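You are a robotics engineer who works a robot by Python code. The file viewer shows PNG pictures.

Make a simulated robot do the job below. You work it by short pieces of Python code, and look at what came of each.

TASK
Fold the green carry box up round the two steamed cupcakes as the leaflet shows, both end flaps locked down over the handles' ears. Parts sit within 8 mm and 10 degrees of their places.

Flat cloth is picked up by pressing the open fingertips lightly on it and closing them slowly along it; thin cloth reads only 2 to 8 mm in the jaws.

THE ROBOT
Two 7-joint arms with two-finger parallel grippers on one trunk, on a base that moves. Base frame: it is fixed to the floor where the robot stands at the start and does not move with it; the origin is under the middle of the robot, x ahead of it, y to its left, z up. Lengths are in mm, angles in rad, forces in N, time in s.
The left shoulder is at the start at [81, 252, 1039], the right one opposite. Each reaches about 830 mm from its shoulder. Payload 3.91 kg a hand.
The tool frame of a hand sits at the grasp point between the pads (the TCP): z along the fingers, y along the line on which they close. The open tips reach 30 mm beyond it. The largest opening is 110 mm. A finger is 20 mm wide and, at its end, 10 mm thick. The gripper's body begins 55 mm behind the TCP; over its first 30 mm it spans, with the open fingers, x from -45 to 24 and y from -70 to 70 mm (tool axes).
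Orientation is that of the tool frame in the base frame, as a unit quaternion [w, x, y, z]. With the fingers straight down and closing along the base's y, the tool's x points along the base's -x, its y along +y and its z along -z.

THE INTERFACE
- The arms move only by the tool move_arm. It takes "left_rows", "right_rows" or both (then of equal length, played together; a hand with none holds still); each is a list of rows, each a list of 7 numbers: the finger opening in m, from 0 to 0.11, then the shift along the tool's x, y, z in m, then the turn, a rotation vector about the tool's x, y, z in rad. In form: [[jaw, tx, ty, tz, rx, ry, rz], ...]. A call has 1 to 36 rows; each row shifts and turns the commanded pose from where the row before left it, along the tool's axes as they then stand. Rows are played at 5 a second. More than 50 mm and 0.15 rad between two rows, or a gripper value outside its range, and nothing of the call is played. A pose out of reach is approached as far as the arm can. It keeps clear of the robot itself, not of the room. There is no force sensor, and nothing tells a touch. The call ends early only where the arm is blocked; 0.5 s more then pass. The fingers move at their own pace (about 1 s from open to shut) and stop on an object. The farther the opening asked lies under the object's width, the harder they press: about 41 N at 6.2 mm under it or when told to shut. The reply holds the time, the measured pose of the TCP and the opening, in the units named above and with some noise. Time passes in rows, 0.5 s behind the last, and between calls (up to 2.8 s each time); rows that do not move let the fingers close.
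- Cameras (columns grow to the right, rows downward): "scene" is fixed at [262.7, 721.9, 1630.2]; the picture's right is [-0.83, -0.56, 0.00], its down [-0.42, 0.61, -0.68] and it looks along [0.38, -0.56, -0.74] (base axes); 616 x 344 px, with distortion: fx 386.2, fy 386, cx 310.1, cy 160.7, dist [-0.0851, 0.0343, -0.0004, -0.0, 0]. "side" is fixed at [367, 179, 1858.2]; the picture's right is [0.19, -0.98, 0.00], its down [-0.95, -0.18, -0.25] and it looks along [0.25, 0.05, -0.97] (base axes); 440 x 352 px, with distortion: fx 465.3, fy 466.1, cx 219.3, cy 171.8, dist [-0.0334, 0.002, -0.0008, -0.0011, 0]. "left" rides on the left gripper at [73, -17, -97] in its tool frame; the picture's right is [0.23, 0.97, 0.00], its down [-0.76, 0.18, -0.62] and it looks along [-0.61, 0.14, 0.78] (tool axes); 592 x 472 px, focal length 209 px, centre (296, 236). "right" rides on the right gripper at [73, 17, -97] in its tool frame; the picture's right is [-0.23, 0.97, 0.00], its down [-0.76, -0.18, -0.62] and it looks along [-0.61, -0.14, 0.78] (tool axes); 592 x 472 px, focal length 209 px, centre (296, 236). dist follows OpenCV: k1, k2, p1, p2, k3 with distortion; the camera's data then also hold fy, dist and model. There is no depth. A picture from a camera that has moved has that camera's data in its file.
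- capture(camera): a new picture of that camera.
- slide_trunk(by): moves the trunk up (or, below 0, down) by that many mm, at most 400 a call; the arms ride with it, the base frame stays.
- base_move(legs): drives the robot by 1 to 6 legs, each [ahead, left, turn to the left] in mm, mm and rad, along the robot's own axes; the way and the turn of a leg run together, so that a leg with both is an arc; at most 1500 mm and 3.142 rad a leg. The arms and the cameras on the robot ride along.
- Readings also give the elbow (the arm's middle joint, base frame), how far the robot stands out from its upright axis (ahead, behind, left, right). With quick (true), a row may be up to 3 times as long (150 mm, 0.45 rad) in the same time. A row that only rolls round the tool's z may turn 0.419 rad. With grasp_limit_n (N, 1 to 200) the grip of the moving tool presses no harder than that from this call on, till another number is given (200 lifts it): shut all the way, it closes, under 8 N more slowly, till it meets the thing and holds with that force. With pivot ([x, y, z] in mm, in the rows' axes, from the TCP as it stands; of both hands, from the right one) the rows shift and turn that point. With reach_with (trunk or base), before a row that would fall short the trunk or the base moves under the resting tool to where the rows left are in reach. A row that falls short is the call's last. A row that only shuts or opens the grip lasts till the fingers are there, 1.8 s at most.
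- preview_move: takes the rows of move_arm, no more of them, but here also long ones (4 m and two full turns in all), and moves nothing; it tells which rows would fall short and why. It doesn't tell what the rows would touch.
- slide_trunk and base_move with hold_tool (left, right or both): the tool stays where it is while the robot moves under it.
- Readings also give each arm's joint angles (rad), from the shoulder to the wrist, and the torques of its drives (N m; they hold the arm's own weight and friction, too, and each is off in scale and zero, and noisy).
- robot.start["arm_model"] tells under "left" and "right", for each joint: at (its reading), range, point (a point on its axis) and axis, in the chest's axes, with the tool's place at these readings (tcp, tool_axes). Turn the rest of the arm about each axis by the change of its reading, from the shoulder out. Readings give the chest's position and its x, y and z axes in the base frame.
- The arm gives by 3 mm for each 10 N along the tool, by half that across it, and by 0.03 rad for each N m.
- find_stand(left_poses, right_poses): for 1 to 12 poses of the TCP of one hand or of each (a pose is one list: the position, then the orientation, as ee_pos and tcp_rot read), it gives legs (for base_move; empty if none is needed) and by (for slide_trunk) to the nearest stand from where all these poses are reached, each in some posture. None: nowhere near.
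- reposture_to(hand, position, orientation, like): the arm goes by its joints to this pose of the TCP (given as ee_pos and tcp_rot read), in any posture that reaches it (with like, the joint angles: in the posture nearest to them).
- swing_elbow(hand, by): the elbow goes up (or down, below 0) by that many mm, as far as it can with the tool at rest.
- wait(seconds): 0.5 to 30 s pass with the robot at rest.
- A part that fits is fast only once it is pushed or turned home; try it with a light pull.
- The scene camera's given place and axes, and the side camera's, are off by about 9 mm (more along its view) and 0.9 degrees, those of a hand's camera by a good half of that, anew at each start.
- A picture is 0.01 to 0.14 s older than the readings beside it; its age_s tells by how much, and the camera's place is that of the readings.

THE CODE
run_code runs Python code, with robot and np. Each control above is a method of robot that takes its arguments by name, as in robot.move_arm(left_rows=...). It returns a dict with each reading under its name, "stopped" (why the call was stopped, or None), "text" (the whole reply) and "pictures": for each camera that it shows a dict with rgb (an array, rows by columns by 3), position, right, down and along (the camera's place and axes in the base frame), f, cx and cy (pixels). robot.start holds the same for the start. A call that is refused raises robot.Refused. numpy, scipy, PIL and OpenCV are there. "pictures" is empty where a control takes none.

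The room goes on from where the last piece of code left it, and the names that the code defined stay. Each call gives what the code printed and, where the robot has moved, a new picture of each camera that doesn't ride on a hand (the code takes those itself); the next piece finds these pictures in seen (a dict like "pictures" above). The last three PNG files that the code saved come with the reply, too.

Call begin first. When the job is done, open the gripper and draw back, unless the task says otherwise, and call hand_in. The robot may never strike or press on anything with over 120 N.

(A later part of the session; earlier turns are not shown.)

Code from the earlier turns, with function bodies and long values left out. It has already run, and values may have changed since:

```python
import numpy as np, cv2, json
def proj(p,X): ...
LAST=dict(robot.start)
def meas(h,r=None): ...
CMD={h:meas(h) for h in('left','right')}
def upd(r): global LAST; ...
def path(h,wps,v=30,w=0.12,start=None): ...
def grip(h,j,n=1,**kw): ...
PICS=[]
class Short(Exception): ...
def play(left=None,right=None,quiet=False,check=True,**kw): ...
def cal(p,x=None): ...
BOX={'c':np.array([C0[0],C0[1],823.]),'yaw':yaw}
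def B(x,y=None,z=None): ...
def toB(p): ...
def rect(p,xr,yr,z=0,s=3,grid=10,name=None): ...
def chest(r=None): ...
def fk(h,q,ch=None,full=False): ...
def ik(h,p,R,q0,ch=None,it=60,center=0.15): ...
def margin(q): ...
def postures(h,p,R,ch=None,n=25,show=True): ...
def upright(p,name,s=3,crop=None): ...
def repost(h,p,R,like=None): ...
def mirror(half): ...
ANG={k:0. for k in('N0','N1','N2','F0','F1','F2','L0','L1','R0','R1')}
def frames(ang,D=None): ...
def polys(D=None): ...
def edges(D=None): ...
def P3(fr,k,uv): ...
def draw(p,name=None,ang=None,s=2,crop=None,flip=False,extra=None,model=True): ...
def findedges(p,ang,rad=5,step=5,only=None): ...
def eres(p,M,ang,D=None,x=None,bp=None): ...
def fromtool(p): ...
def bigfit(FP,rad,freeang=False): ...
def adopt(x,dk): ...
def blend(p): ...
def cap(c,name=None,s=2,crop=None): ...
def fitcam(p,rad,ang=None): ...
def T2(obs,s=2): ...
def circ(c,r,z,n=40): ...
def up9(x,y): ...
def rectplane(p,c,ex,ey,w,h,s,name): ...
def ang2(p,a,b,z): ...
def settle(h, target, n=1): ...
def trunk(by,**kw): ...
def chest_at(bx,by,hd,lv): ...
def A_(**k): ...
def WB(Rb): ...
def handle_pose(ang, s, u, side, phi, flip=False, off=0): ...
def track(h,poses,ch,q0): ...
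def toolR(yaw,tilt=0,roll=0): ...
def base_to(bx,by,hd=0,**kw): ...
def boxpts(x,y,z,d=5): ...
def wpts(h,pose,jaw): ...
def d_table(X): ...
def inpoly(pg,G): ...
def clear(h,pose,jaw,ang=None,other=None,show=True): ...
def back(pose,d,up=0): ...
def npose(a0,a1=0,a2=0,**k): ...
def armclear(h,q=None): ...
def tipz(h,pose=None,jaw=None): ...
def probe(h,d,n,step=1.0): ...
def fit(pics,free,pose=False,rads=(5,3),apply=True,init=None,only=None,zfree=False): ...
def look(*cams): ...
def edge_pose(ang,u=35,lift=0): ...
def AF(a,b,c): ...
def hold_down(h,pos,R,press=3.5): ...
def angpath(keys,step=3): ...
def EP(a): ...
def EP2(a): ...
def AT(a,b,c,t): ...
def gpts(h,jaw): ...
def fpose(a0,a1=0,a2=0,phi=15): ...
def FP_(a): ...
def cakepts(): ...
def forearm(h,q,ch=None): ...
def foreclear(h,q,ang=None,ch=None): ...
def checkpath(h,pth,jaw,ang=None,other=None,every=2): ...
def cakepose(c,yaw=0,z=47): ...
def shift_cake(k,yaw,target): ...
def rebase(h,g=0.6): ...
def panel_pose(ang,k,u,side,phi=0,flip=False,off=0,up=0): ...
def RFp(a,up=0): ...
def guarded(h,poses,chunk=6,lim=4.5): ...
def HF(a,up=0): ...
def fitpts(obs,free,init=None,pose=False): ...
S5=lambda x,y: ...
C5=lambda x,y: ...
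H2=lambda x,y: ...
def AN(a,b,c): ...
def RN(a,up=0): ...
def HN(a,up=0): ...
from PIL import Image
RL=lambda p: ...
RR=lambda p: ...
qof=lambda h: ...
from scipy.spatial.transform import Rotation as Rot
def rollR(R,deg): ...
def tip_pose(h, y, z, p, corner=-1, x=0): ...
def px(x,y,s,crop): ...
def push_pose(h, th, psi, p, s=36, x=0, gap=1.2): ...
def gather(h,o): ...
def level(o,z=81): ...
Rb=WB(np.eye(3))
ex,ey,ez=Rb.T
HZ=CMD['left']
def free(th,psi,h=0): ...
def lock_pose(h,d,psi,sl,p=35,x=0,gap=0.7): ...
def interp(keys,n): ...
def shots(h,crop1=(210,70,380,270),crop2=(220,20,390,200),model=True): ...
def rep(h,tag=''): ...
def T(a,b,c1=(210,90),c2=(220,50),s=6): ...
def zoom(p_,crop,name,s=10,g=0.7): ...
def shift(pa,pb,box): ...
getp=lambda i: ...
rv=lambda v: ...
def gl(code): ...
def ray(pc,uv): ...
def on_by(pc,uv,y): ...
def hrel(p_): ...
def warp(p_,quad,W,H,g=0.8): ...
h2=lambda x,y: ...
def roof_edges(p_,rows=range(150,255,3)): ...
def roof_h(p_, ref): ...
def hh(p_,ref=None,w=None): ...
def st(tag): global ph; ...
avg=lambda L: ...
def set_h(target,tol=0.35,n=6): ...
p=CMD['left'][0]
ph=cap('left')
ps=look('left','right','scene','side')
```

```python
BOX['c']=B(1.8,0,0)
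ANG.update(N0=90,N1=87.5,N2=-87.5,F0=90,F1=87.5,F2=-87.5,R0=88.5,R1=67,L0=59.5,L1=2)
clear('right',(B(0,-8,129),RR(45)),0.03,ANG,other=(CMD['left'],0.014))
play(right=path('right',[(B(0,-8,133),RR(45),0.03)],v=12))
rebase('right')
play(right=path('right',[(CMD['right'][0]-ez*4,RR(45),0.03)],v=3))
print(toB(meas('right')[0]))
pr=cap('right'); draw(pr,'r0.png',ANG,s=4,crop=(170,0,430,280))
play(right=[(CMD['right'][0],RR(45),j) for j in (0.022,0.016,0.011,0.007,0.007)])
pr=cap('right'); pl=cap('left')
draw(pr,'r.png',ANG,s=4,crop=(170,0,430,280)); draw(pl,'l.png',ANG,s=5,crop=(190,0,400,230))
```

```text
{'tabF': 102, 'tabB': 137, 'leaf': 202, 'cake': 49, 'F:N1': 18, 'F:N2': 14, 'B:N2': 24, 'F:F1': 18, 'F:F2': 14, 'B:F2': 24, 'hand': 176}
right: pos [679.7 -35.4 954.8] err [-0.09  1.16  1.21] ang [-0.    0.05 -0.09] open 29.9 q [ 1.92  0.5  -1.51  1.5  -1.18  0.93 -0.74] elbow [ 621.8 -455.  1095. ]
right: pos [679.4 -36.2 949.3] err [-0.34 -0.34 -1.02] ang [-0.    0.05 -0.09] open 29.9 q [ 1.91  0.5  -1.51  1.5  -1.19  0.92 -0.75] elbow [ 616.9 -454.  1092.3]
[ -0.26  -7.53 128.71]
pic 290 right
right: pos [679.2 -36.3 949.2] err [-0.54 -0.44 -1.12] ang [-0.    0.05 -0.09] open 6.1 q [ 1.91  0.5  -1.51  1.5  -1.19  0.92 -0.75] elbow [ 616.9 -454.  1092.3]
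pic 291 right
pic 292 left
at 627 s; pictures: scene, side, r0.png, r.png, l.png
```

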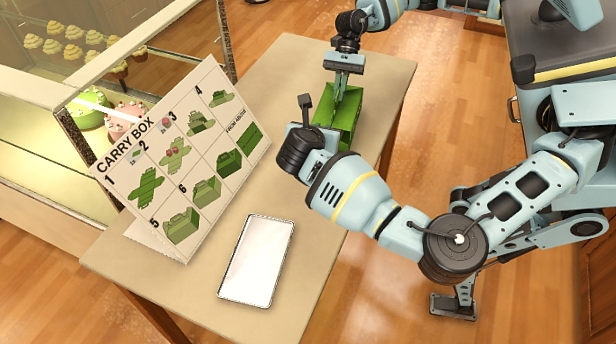

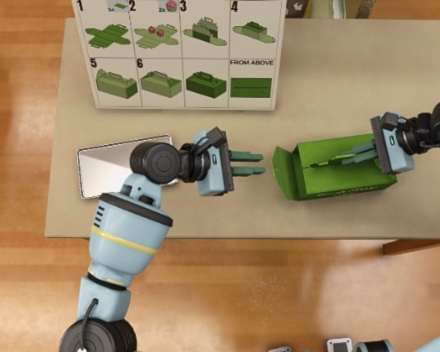

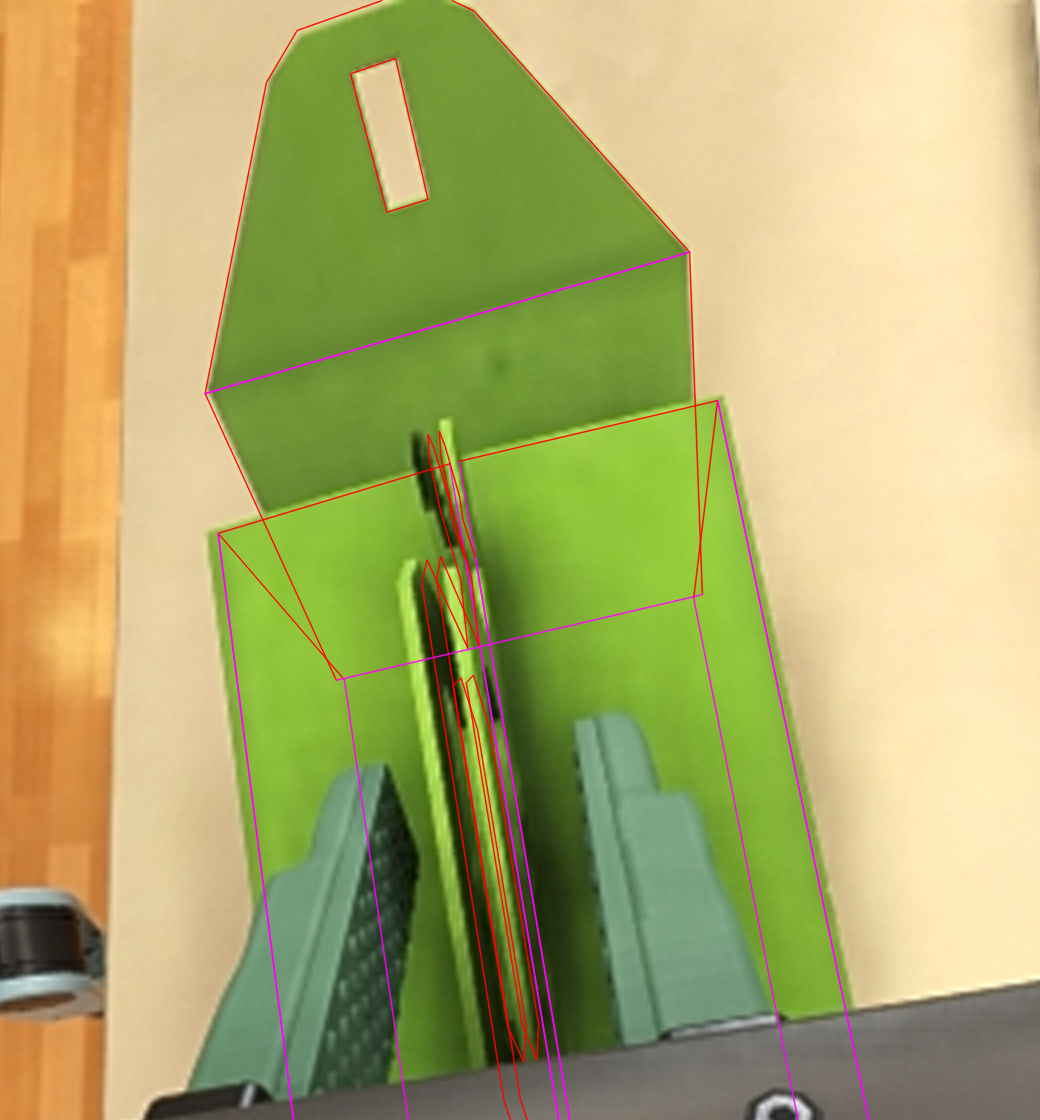

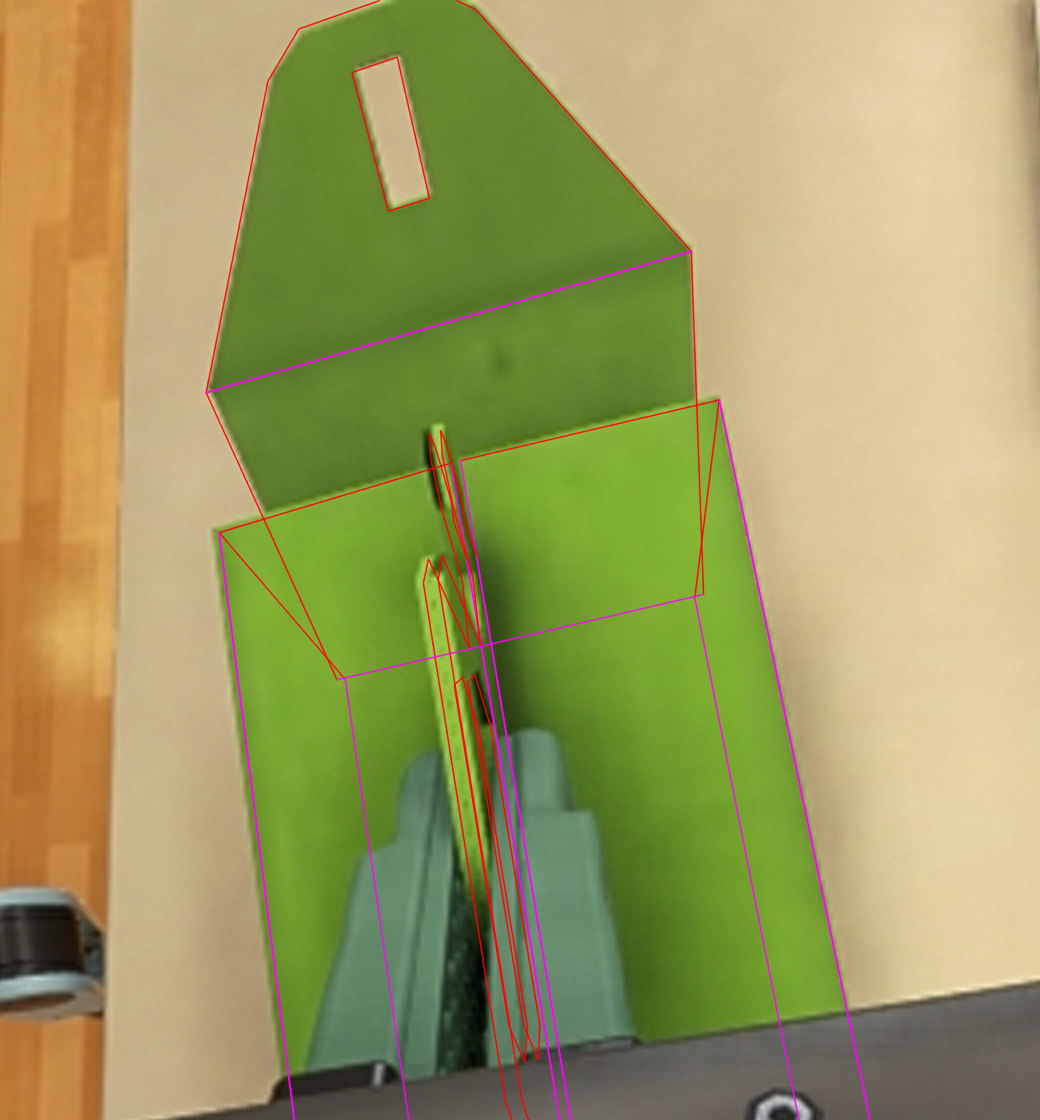

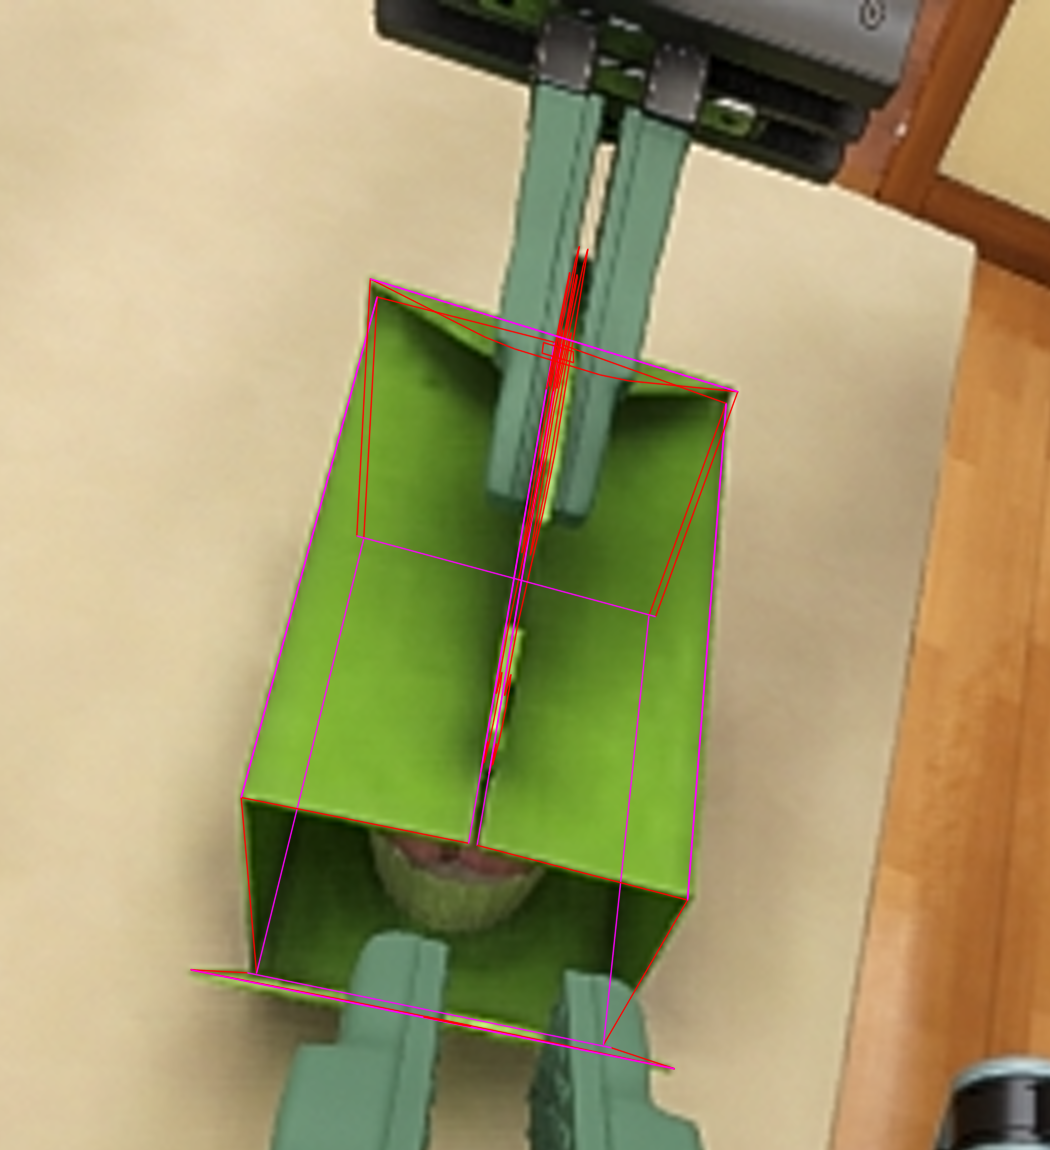

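```python
grip('right',0.0,3,grasp_limit_n=30)
HZ=CMD['right']; HM=meas('right')
pb=cap('right'); pbc=cal(pb)
cz=toB(pbc['position'])[2]-81; cxb=toB(pbc['position'])[0]
m0=roof_h(pb,pbc); w0=abs(m0[0]-m0[1]); print(m0,w0,cz)
Ppre=push_pose('left',50,50,35,s=34)
clear('left',Ppre,0.014,ANG)
play(left=path('left',[(B(0,235,150),RL(35),0.014),(Ppre[0]+ey*12,Ppre[1],0.014),(Ppre[0],Ppre[1],0.014)],v=18))
keys=[(th,th+4) for th in np.arange(52,91,4.0)]+[(90,100),(90,106)]
guarded('left',[push_pose('left',th,ps_,35,s=34) for th,ps_ in keys],chunk=6)
ks=interp([(0,106,15),(0,110,27),(0.5,118,34),(1.5,124,34)],4)
play(left=[(*lock_pose('left',*k),0.016) for k in ks])
ANG.update(L0=89.5,L1=34)
rep('left')
pw,ph=shots('left',model=False,crop1=(200,70,390,290),crop2=(190,20,380,200))
print(hh(ph))
```

```text
right: pos [679.4 -36.2 949.2] err [-0.34 -0.34 -1.12] ang [-0.09 -0.08 -0.05] open 3.8 q [ 1.91  0.5  -1.51  1.5  -1.19  0.92 -0.75] elbow [ 621.3 -456.4 1092.7]
pic 293 right
[np.float64(-105.7614448657037), np.float64(56.194368325951274)] 161.95581319165495 165.32992022280052
{'tabF': 74, 'tabB': 94, 'leaf': 159, 'cake': 108}
left: pos [610.6 162.6 917.4] err [-1.91  0.38 -1.57] ang [ 0.07 -0.2  -0.06] open 13.6 q [ 1.65  0.87 -1.28  1.45  2.23 -1.11  1.85] elbow [ 256.3  345.4 1051.1]
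left: pos [638.5  83.  944.9] err [-1.19  1.07 -1.38] ang [ 0.07 -0.2  -0.06] open 13.6 q [ 1.73  0.75 -1.33  1.52  2.15 -0.99  2.05] elbow [ 297.4  324.2 1059.1]
left: pos [644.2  64.7 957. ] err [-1.88  1.67 -1.38] ang [-0.02 -0.14 -0.1 ] open 16.0 q [ 1.76  0.72 -1.34  1.53  2.13 -0.98  2.11] elbow [ 306.8  319.6 1065.7]
 holder [  0.1  -7.9 128.4] work [ -1.2  99.3 136.4] err [-1.2  2.2 -1.4] [17.   0.2  8.   1.3]
pic 294 left
pic 295 right
code135:9: RuntimeWarning: divide by zero encountered in scalar divide
  fr=sum((ch[x0+sgn*k]-fg)/(bg-fg) for k in range(-4,4))
code135:9: RuntimeWarning: invalid value encountered in scalar add
  fr=sum((ch[x0+sgn*k]-fg)/(bg-fg) for k in range(-4,4))
(np.float64(nan), np.float64(nan))
at 637 s; pictures: scene, side, w.png, h.png
```

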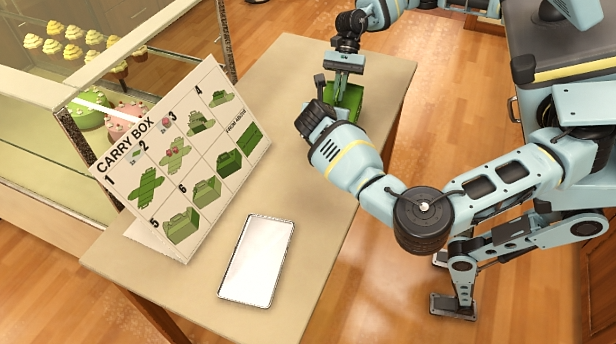

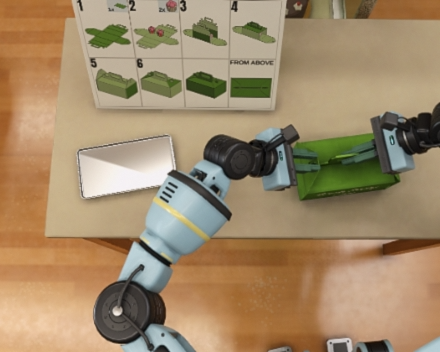

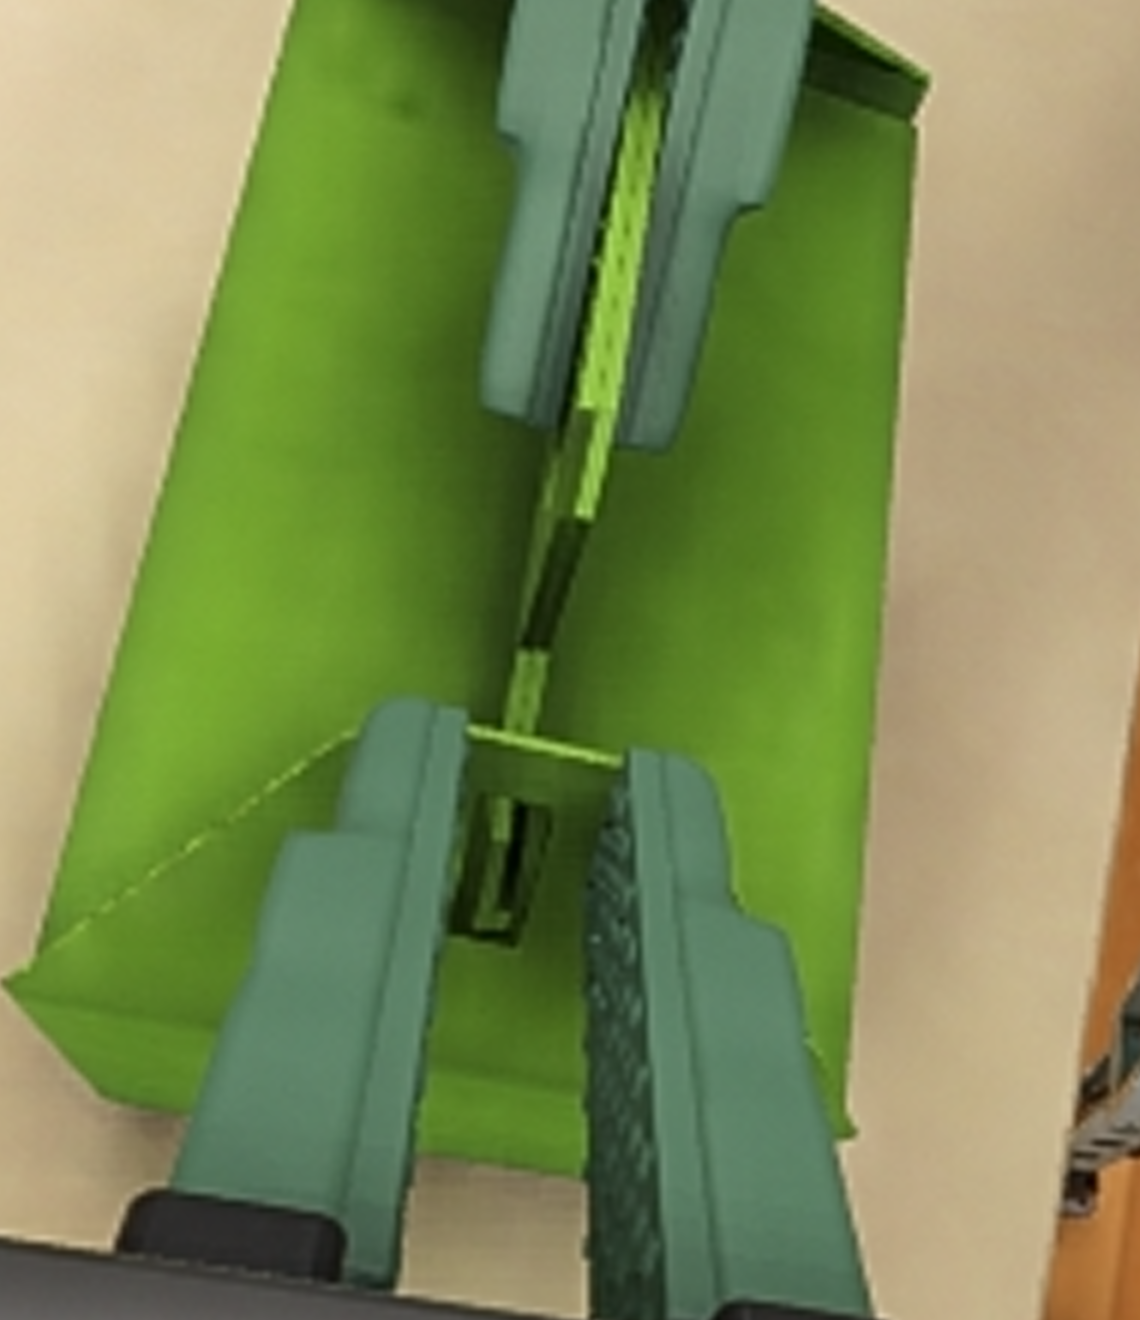

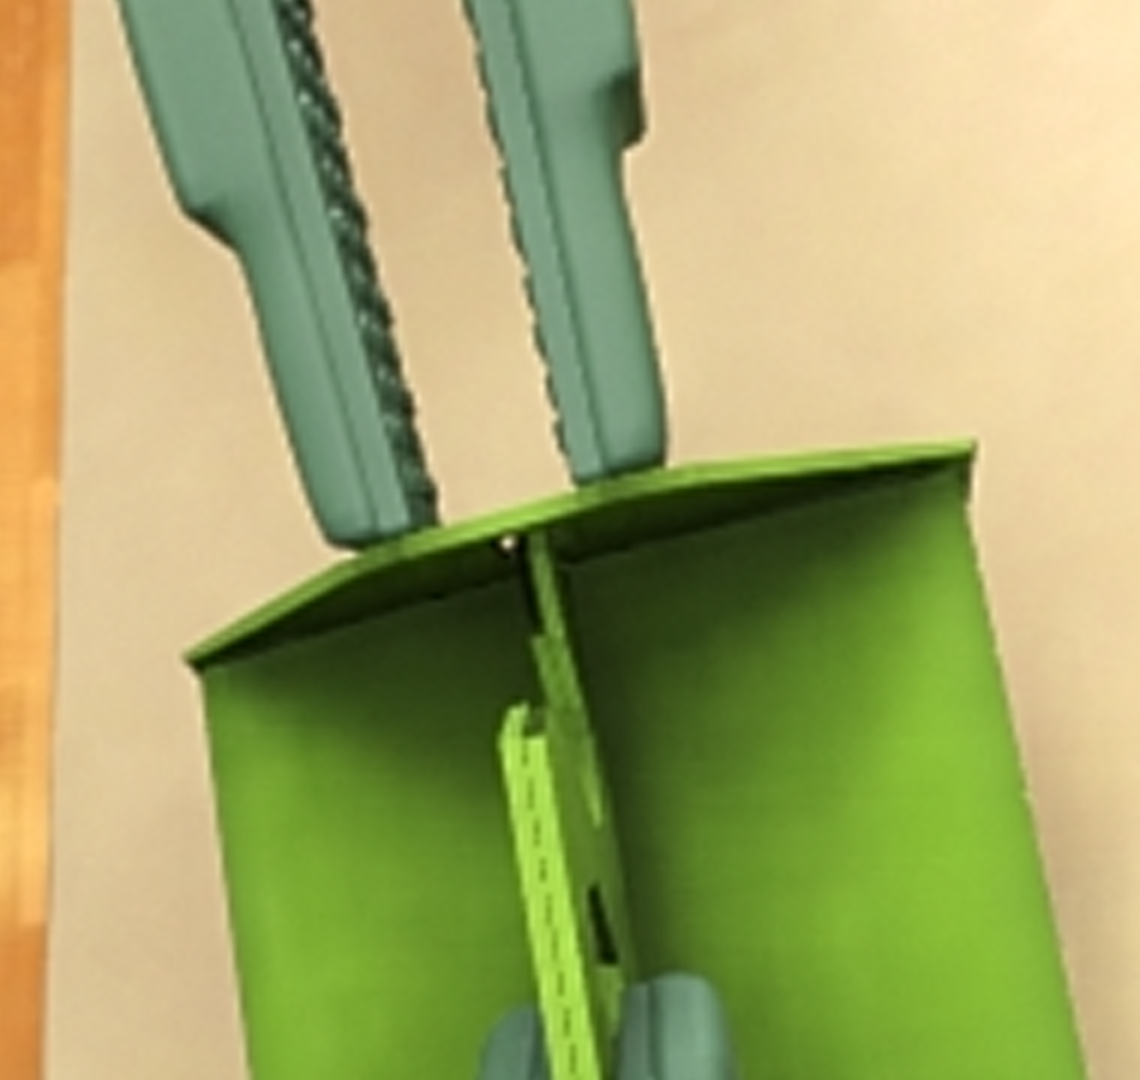

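```python
draw(pw,'a.png',ANG,s=6,crop=(220,0,400,130))
zoom(pw,(220,0,400,130),'b.png',s=6,g=0.8)
sd=cap('side'); sc=cap('scene')
Image.fromarray(np.vstack([np.hstack([zoom(PICS[289],(340,120,430,210),None,s=6,g=1),zoom(sd,(340,120,430,210),None,s=6,g=1)]),np.hstack([zoom(PICS[288],(295,55,385,145),None,s=6,g=1),zoom(sc,(295,55,385,145),None,s=6,g=1)])])).save('c.png')
```

```text
pic 296 side
pic 297 scene
at 637 s; pictures: a.png, b.png, c.png
```

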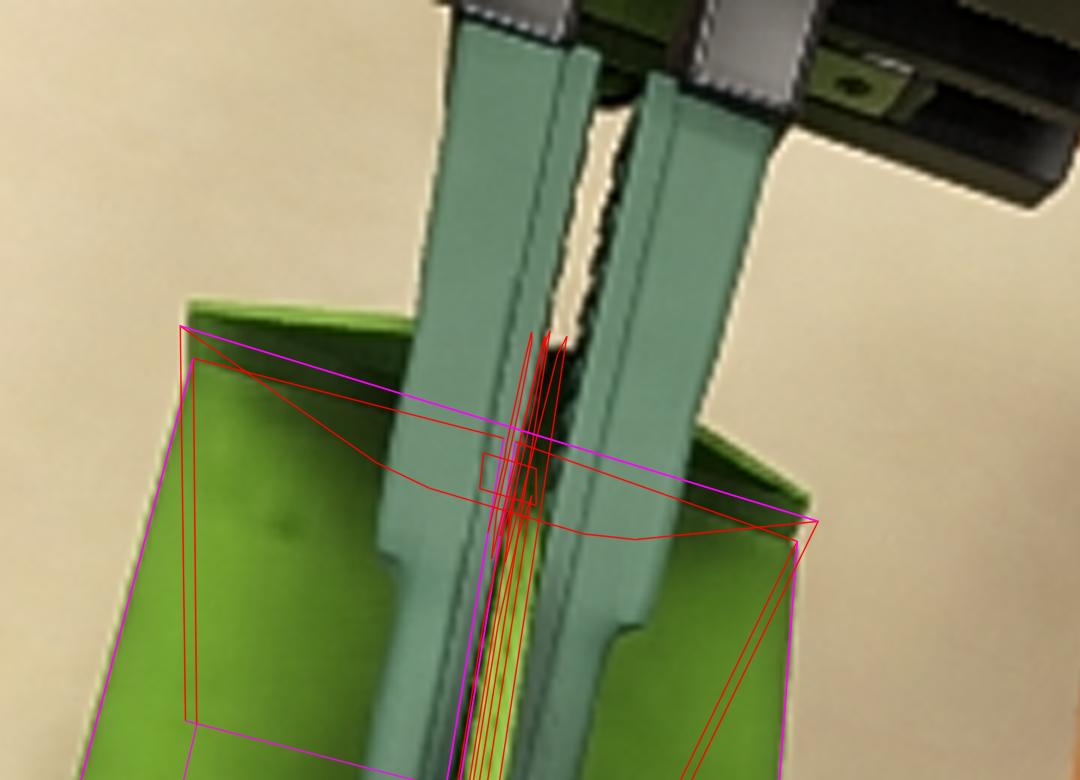

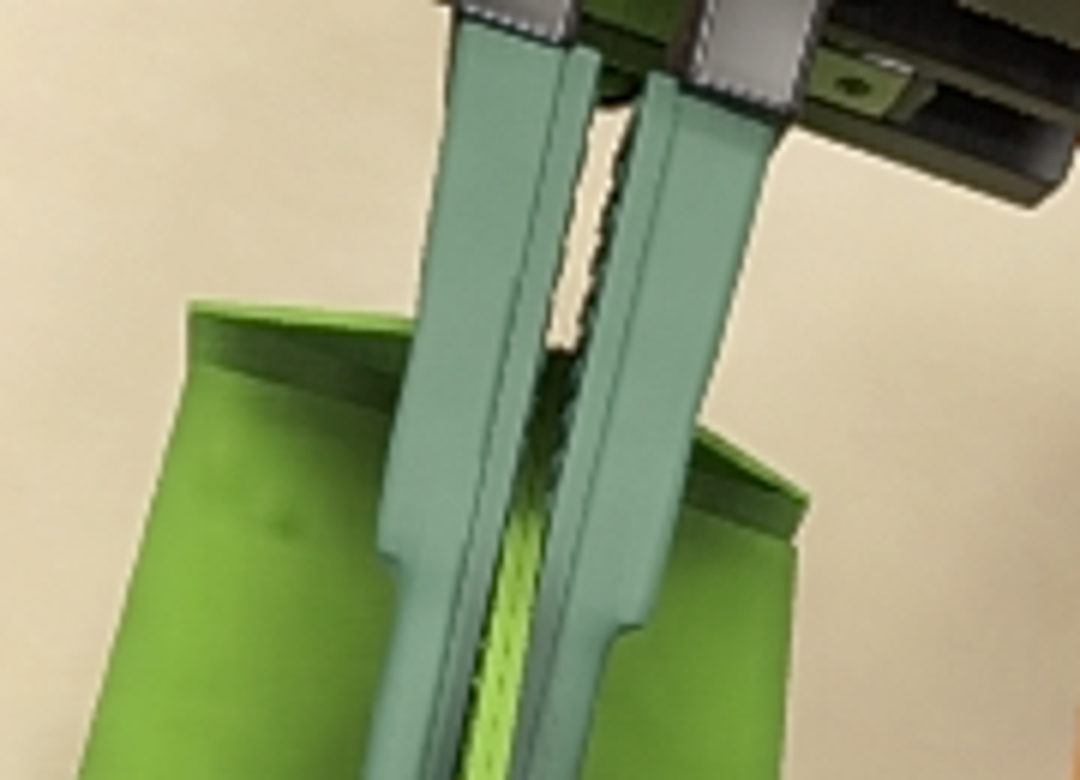

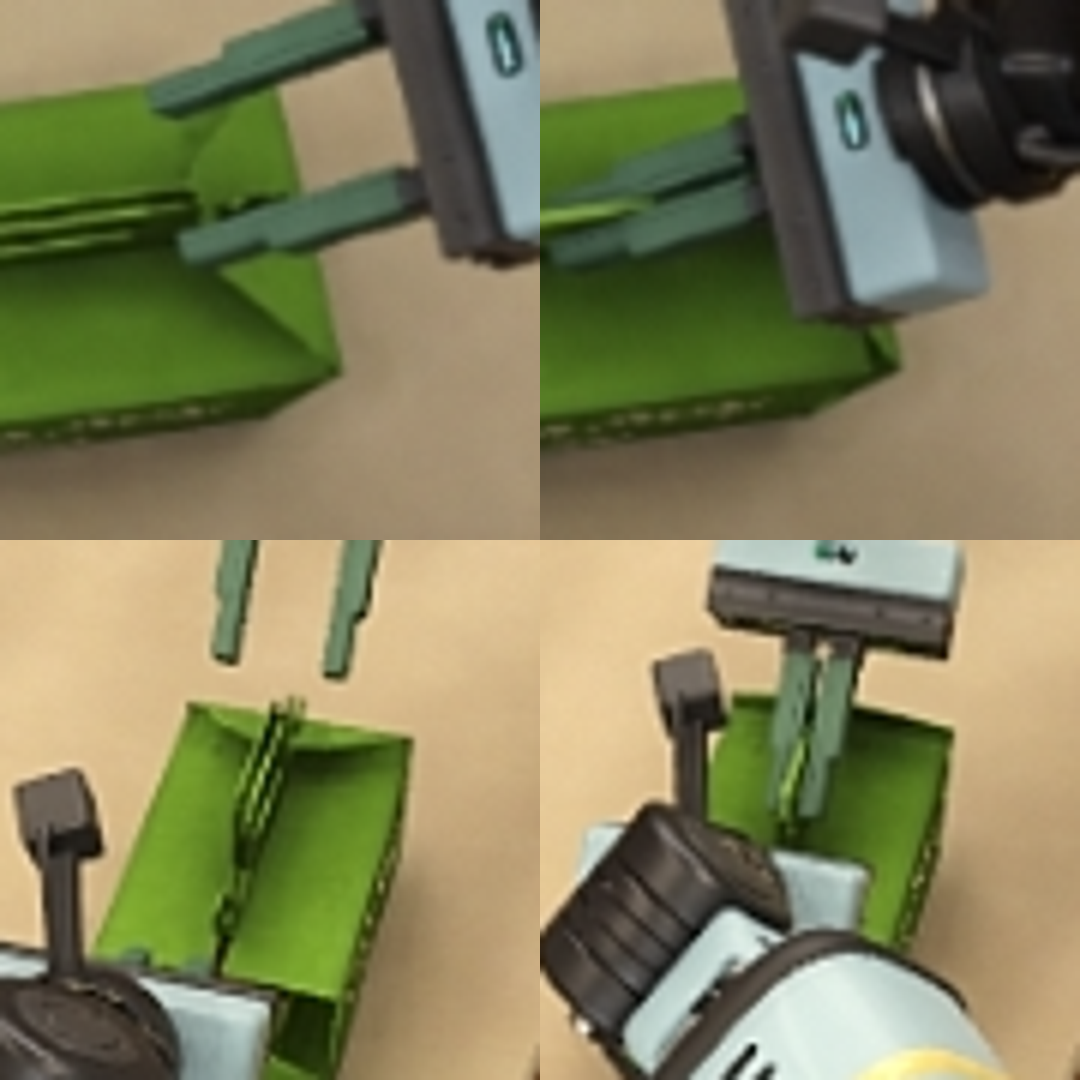

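```python
for i in (167,222,225,227,228,229,238,239,240,249,259,274,284):
    p_=PICS[i]; tp,tR=p_['tool']
    rr_=Rot.from_matrix(Rb.T@tR@(Rb.T@PICS[167]['tool'][1]).T).as_rotvec(degrees=True)
    print(i,np.round(toB(tp),1),np.round(rr_,2),'far bg',shift(PICS[167],p_,(490,165,530,215)),'table edge',shift(PICS[167],p_,(405,100,435,130))[:2])
ks=interp([(1.5,124,34),(0,110,27),(0,104,18)],4)
play(left=[(*lock_pose('left',*k),0.016) for k in ks])
for _ in range(2): upd(robot.wait(seconds=30))
backp=[push_pose('left',th,ps_,35,s=34) for th,ps_ in [(90,100),(84,92),(78,85),(72,78),(66,70),(60,62),(54,54),(48,48)]]
play(left=[(P[0],P[1],0.016) for P in backp])
play(left=path('left',[(CMD['left'][0]+ey*12,RL(35),0.016),(B(0,235,150),RL(35),0.016),(B(0,200,175),RL(35),0.016)],v=20))
ANG.update(L0=59.5,L1=2)
pl=cap('left'); pr=cap('right')
draw(pl,'l.png',ANG,s=4,crop=(170,0,430,270)); draw(pr,'r.png',ANG,s=4,crop=(170,0,430,270))
```

```text
167 [ -1.6   5.2 126.5] [0. 0. 0.] far bg (0.0, 0.0, 1.0) table edge (0.0, 0.0)
222 [  0.5   7.5 124.1] [-0.27  0.12 -0.02] far bg (0.0, -0.5, 0.99) table edge (-1.25, 7.875)
225 [ -0.    5.6 125.5] [ 0.1  -0.06  0.1 ] far bg (0.5, -0.625, 0.95) table edge (-0.75, 8.0)
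227 [ -0.8   6.3 127.3] [ 0.05 -0.17  0.24] far bg (0.75, -0.75, 0.97) table edge (-1.125, 7.75)
228 [ -1.2   7.  129.6] [0.18 0.   0.07] far bg (0.25, -0.5, 0.96) table edge (-1.875, 7.875)
229 [ -0.6   7.  130.8] [ 0.09  0.06 -0.03] far bg (0.0, -0.75, 0.99) table edge (-2.0, 6.25)
238 [ -0.9   7.2 130.5] [ 0.07 -0.02  0.18] far bg (-0.125, -0.75, 0.98) table edge (-2.25, 6.875)
239 [ -0.6   7.3 129.7] [ 0.07 -0.02  0.18] far bg (0.25, -0.5, 0.97) table edge (-1.625, 8.0)
240 [ -1.8   6.4 127.5] [ 0.05 -0.17  0.24] far bg (0.875, -0.875, 0.98) table edge (-1.125, 7.125)
249 [ -2.6   7.8 128.4] [-0.27 -0.09  0.31] far bg (0.0, 0.375, 0.99) table edge (-2.125, 8.0)
259 [ -1.4   6.4 130.8] [-0.2  -0.09  0.14] far bg (-0.875, 0.625, 0.97) table edge (-2.875, 8.0)
274 [ -1.5   8.4 130.8] [-0.11 -0.03  0.11] far bg (0.0, 0.0, 0.99) table edge (-2.125, 7.5)
284 [ -0.1   8.2 130.4] [-0.08 -0.    0.17] far bg (-0.375, -0.25, 0.96) table edge (-2.0, 5.375)
left: pos [638.9  81.8 948.7] err [-0.78 -0.15 -0.32] ang [ 0.02 -0.17  0.02] open 15.3 q [ 1.73  0.75 -1.32  1.52  2.14 -1.    2.06] elbow [ 293.7  327.4 1056. ]
left: pos [610.1 165.8 916.6] err [-1.42  0.67  0.36] ang [ 0.07 -0.2  -0.06] open 15.3 q [ 1.65  0.88 -1.29  1.44  2.24 -1.11  1.84] elbow [ 255.5  347.2 1051.5]
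left: pos [611.  161.7 995. ] err [-2.1   1.24 -0.59] ang [ 0.16 -0.07 -0.03] open 15.3 q [ 1.77  0.89 -1.26  1.49  2.24 -1.18  1.99] elbow [ 254.5  350.9 1083.6]
pic 298 left
pic 299 right
at 702 s; pictures: scene, side, l.png, r.png
```

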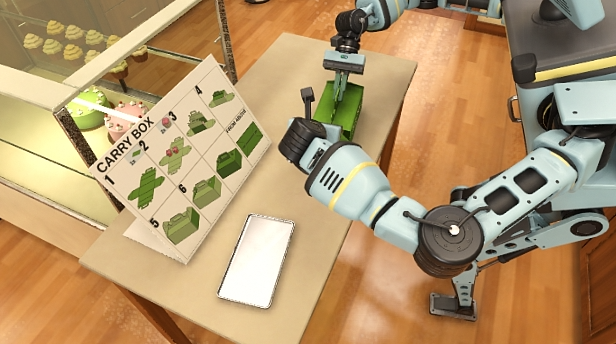

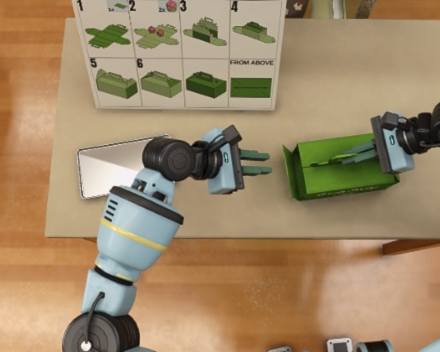

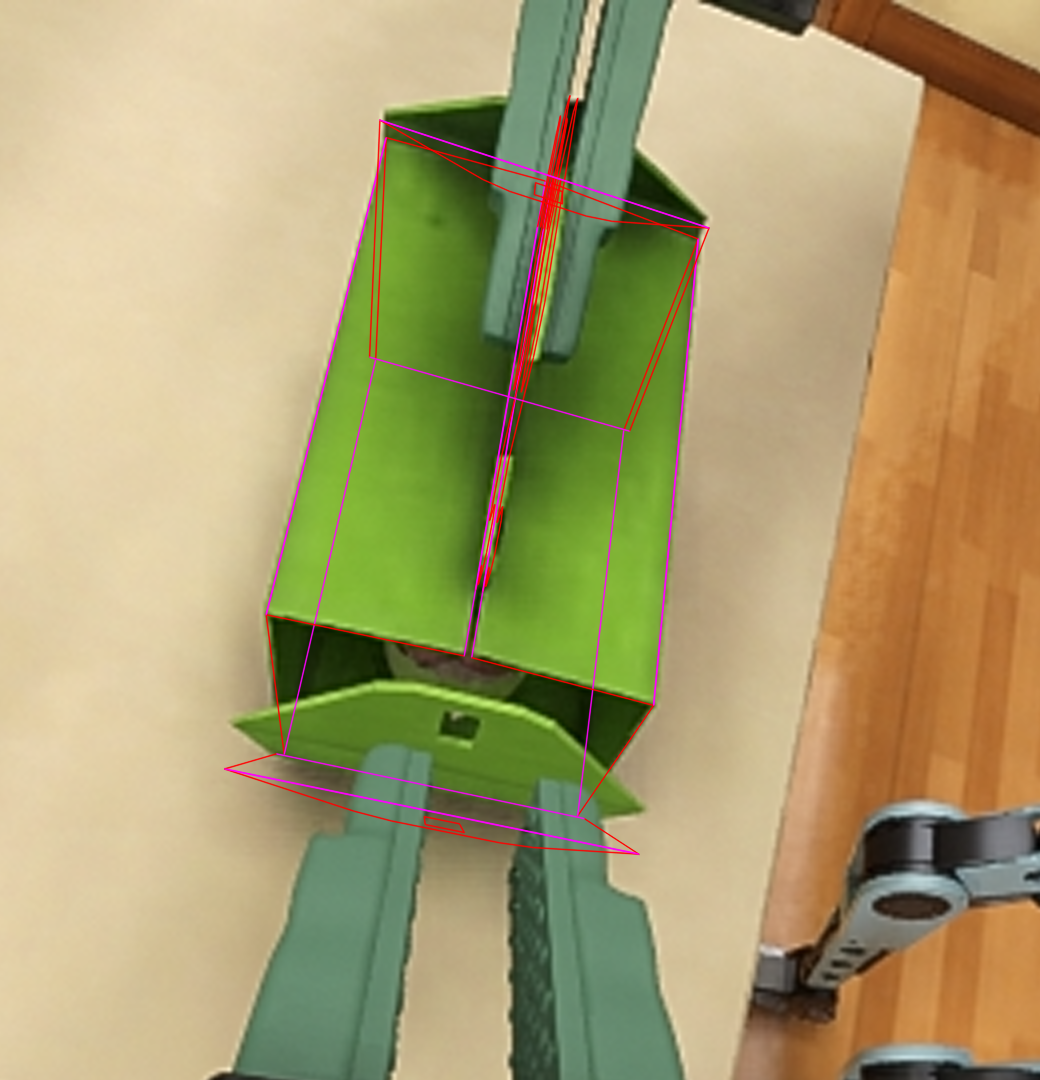

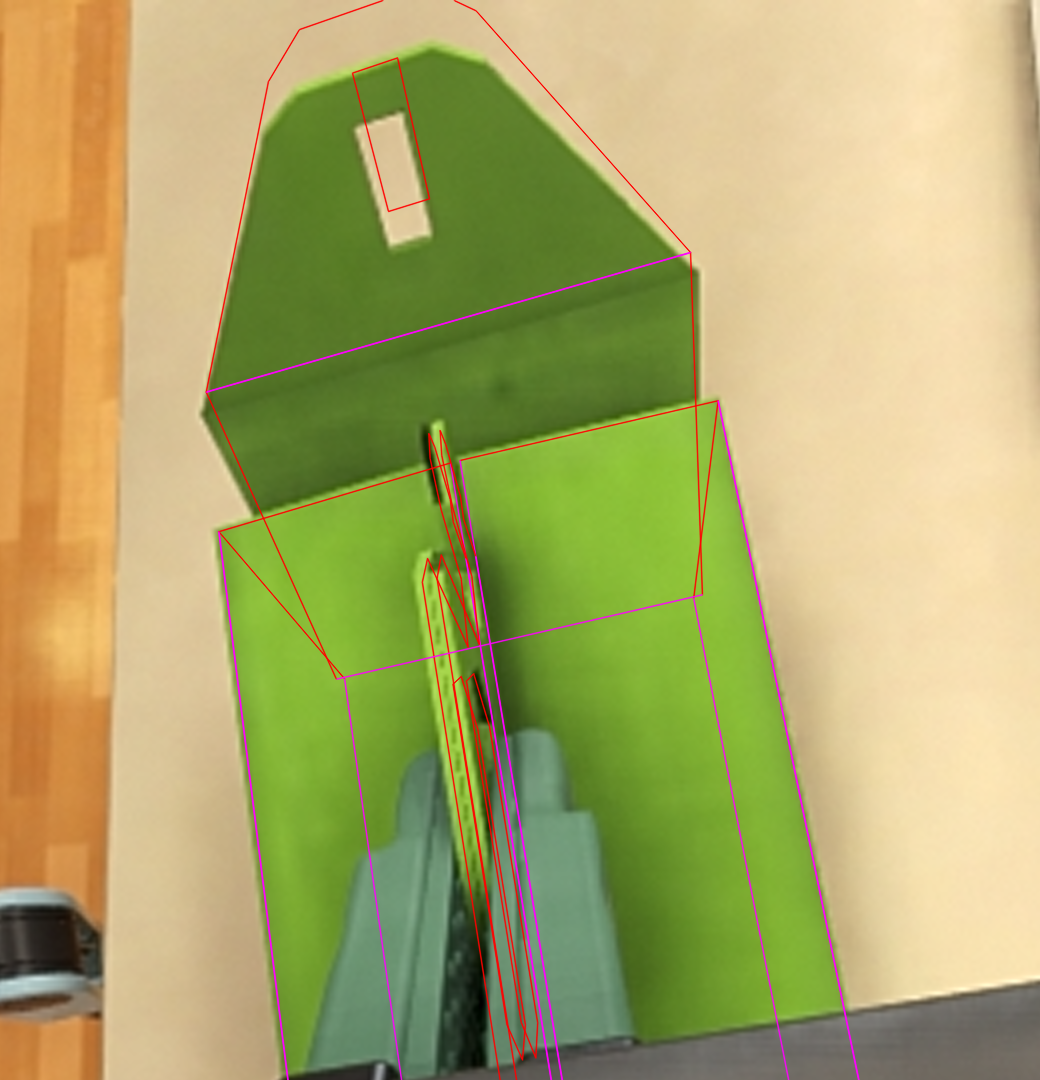

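```python
import time
def endfit(pl,pr,cl,cr_,ptsl,ptsr,side='L',init=(68,12)):
    from scipy.optimize import least_squares
    def f(x):
        ang=A_(**{side+'0':x[0],side+'1':x[1]}); fr=frames(ang); r=[]
        for p_,crop,pts in ((pl,cl,ptsl),(pr,cr_,ptsr)):
            for (u,v),q in pts:
                o,uu,vv,nn=fr[side+'1']; X=o+uu*u+vv*v
                r+=list(np.array(proj(cal(p_),X if np.linalg.norm(X)>500 else B(*X))).ravel()[:2]-np.array(px(*q,4,crop)))
        return r
    s_=least_squares(f,init); return np.round(s_.x,1),np.round(s_.fun,1)
print([np.round(v_,2) for v_ in frames(ANG)['L1']])
for sv in (1,-1):
    print(sv,endfit(pl,pr,(170,0),(170,0),[((0,58*sv),(232,722)),((0,-58*sv),(645,810)),((43,0),(461,714))],[((0,58*sv),(698,269)),((0,-58*sv),(201,413)),((43,0),(379,120)),((22,0),(410,242))]))
```

```text
[array([  0.  , 137.46,  72.09]), array([0.  , 0.48, 0.88]), array([-1.,  0.,  0.]), array([ 0.  , -0.88,  0.48])]
1 (array([42. , 60.4]), array([  95.4,   52.8, -107.2,   11.9,   -4.1,   23.7, -117.2,   25.1,  117.4,  -43. ,    5.2,   13.4,    3.1,    1.1]))
-1 (array([67.5, 13.1]), array([-0.2,  0.7,  0.5,  0.9,  1.2, -0. ,  0.4,  1. , -0.2,  0.5, -0.8, -0.4,  0.1,  0.5]))
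at 702 s; pictures: none, as the robot has not moved
```

```python
def wall_pose(h,th,u=70,p=20,x=0,gap=1.0):
    t=np.radians(th); C=np.array([95,0])+u*np.array([np.cos(t),np.sin(t)])+gap*np.array([np.sin(t),-np.cos(t)])
    return tip_pose(h,C[0],C[1],p,corner=1,x=x)
ANG.update(L0=67.5,L1=13)
W0=wall_pose('left',58); clear('left',W0,0.02,ANG); clear('left',wall_pose('left',90),0.02,A_(L0=90))
play(left=path('left',[(B(0,225,150),RL(25),0.02),(W0[0]+ey*25,W0[1],0.02),(W0[0],W0[1],0.02)],v=18))
guarded('left',[wall_pose('left',th) for th in (62,66,70,74,78,82,85,87,89)],chunk=5)
for i in range(6):
    play(left=[(CMD['left'][0]-ey*1.0,CMD['left'][1],0.02)],quiet=True); rep('left',i)
    if (toB(meas('left')[0])-toB(CMD['left'][0]))[1]>3.2: break
pl=cap('left'); pr=cap('right')
ANG.update(L0=90)
draw(pl,'l.png',ANG,s=4,crop=(170,0,430,290)); draw(pr,'r.png',ANG,s=4,crop=(170,0,430,270))
```

```text
{'tabF': 41, 'tabB': 38, 'leaf': 128, 'cake': 62, 'F:L0': 13, 'F:L1': 19}
{'tabF': 52, 'tabB': 49, 'leaf': 128, 'cake': 31, 'F:N1': 12, 'F:F1': 12, 'F:L0': 1, 'F:L1': 13}
left: pos [624.1 127.8 879. ] err [-0.37  0.92 -1.29] ang [ 0.2  -0.38 -0.13] open 19.9 q [ 1.46  0.77 -1.18  1.33  2.42 -1.06  1.6 ] elbow [263.8 320.8 995.8]
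left: pos [633.9  93.7 890.6] err [-2.02  0.65 -0.83] ang [ 0.06 -0.36 -0.37] open 19.9 q [ 1.48  0.73 -1.19  1.38  2.38 -0.99  1.68] elbow [277.9 312.8 999.4]
0 holder [ -0.   -7.7 128.9] work [ -0.2 128.5  70.6] err [-0.2  0.7 -0.2] [17.5  2.6  7.6  2.6]
1 holder [ -0.   -7.7 128.9] work [ -0.1 128.6  70.6] err [-0.1  1.8 -0.2] [17.1  2.5  7.8  2.7]
2 holder [ -0.1  -8.1 128.9] work [ -0.5 127.3  70.4] err [-0.5  1.4 -0.4] [16.4  1.9  7.5  3.4]
3 holder [  1.3  -8.9 129.1] work [ -0.2 126.7  70.4] err [-0.2  1.9 -0.4] [17.1  0.6  7.6  3.2]
4 holder [  1.4  -9.  129.1] work [  0.6 127.2  70.7] err [ 0.6  3.4 -0.1] [16.5  0.7  7.3  4.3]
pic 300 left
pic 301 right
at 710 s; pictures: scene, side, l.png, r.png
```

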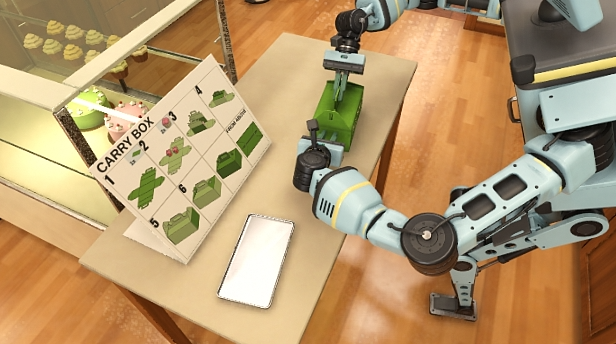

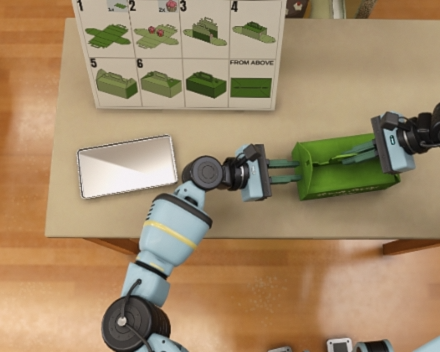

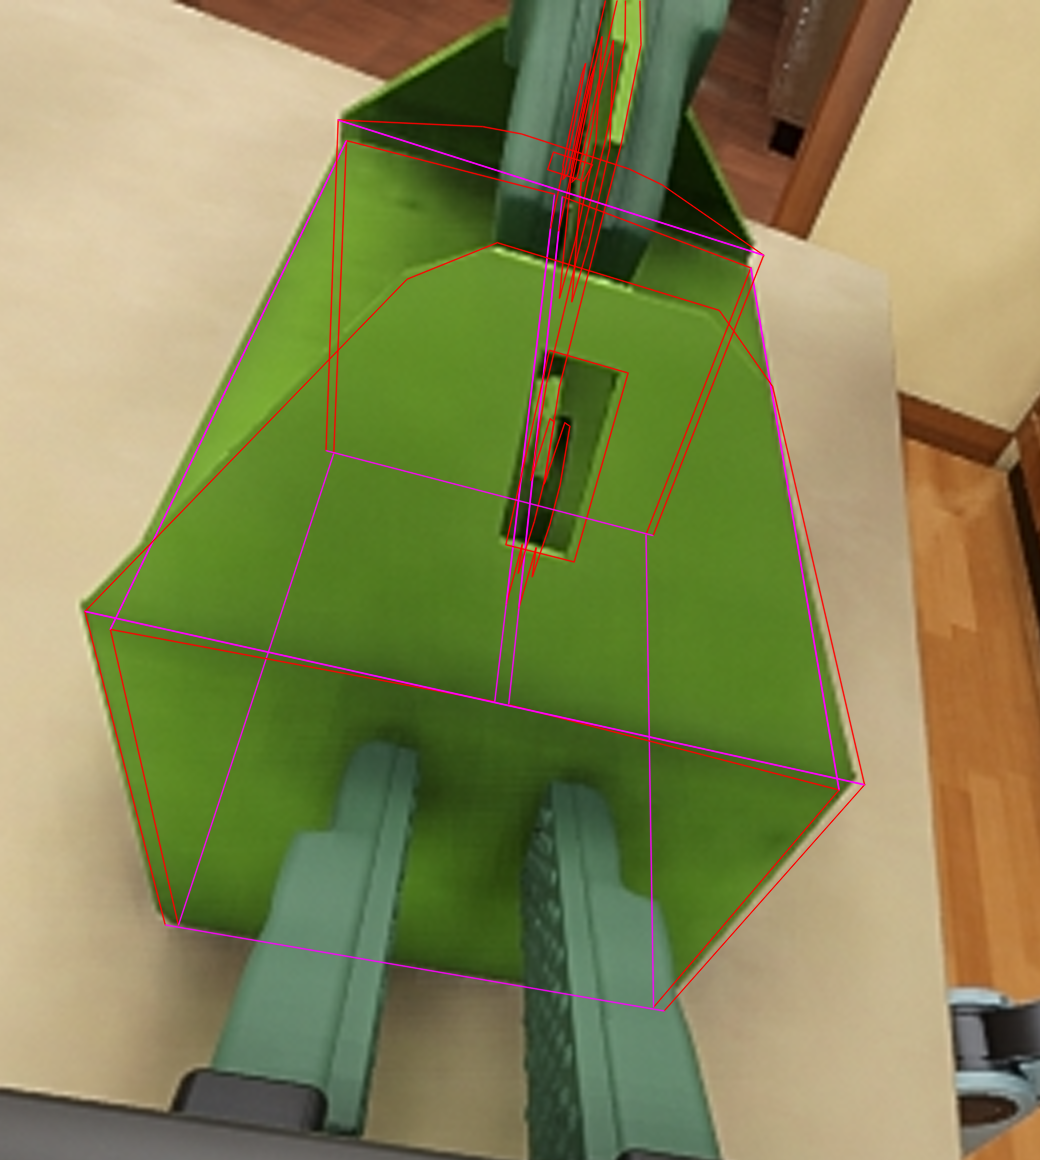

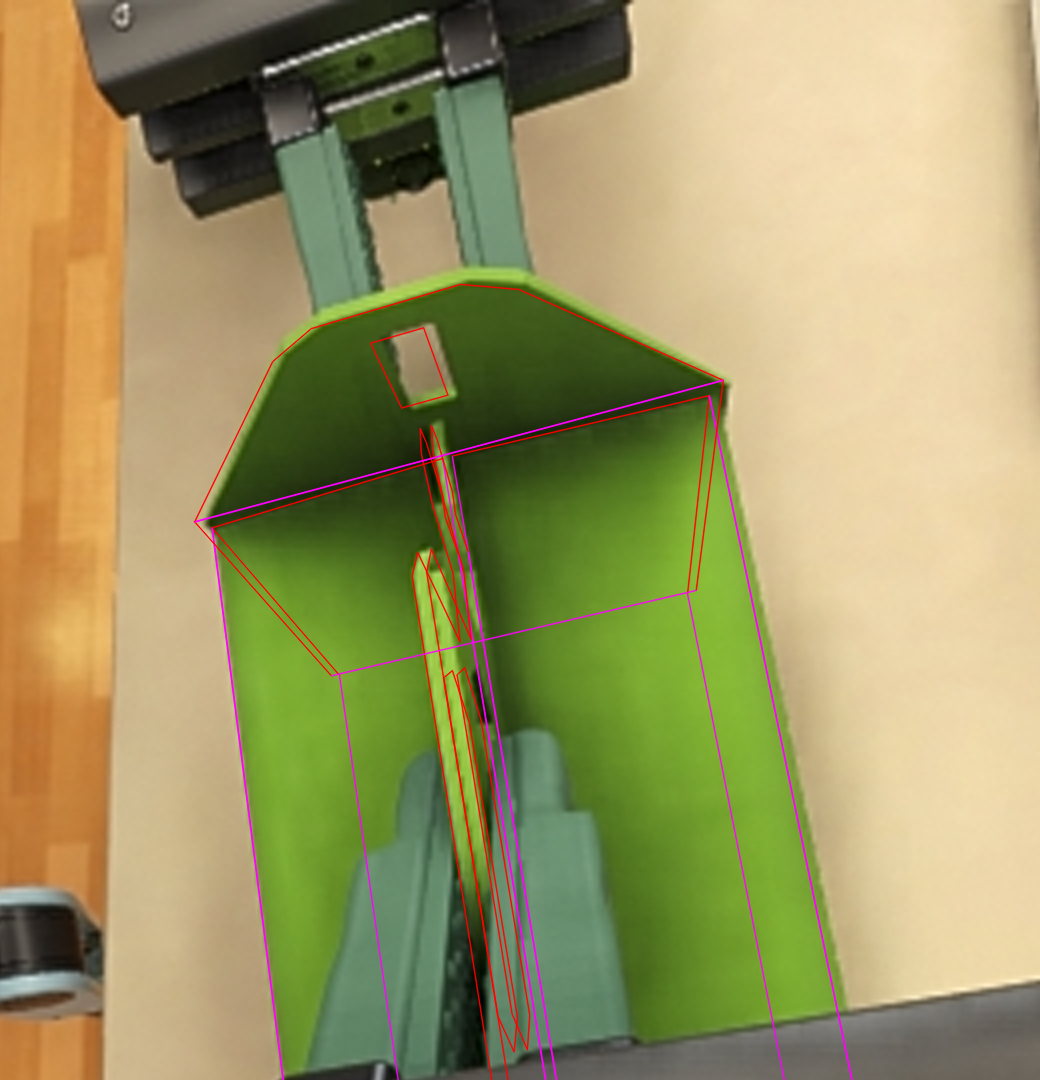

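```python
play(left=[(CMD['left'][0]+ey*1.0,CMD['left'][1],0.02)],quiet=True)
t0=time.time()
for _ in range(6):
    upd(robot.wait(seconds=30))
    if time.time()-t0>240: break
print('wall clock',time.time()-t0, LAST['t'])
play(left=[(*wall_pose('left',th),0.02) for th in (87,84,80,76,72,68,64,60)])
pl=cap('left'); pr=cap('right')
ANG.update(L0=72,L1=12)
draw(pl,'l.png',ANG,s=4,crop=(170,0,430,290)); draw(pr,'r.png',ANG,s=4,crop=(170,0,430,270))
```

```text
wall clock 205.82178163528442 890.1
left: pos [624.5 125.1 880.9] err [-0.63  0.18 -0.68] ang [ 0.02 -0.36 -0.07] open 19.5 q [ 1.46  0.76 -1.19  1.33  2.43 -1.05  1.61] elbow [263.8 320.6 998.4]
pic 302 left
pic 303 right
at 892 s; pictures: scene, side, l.png, r.png
```

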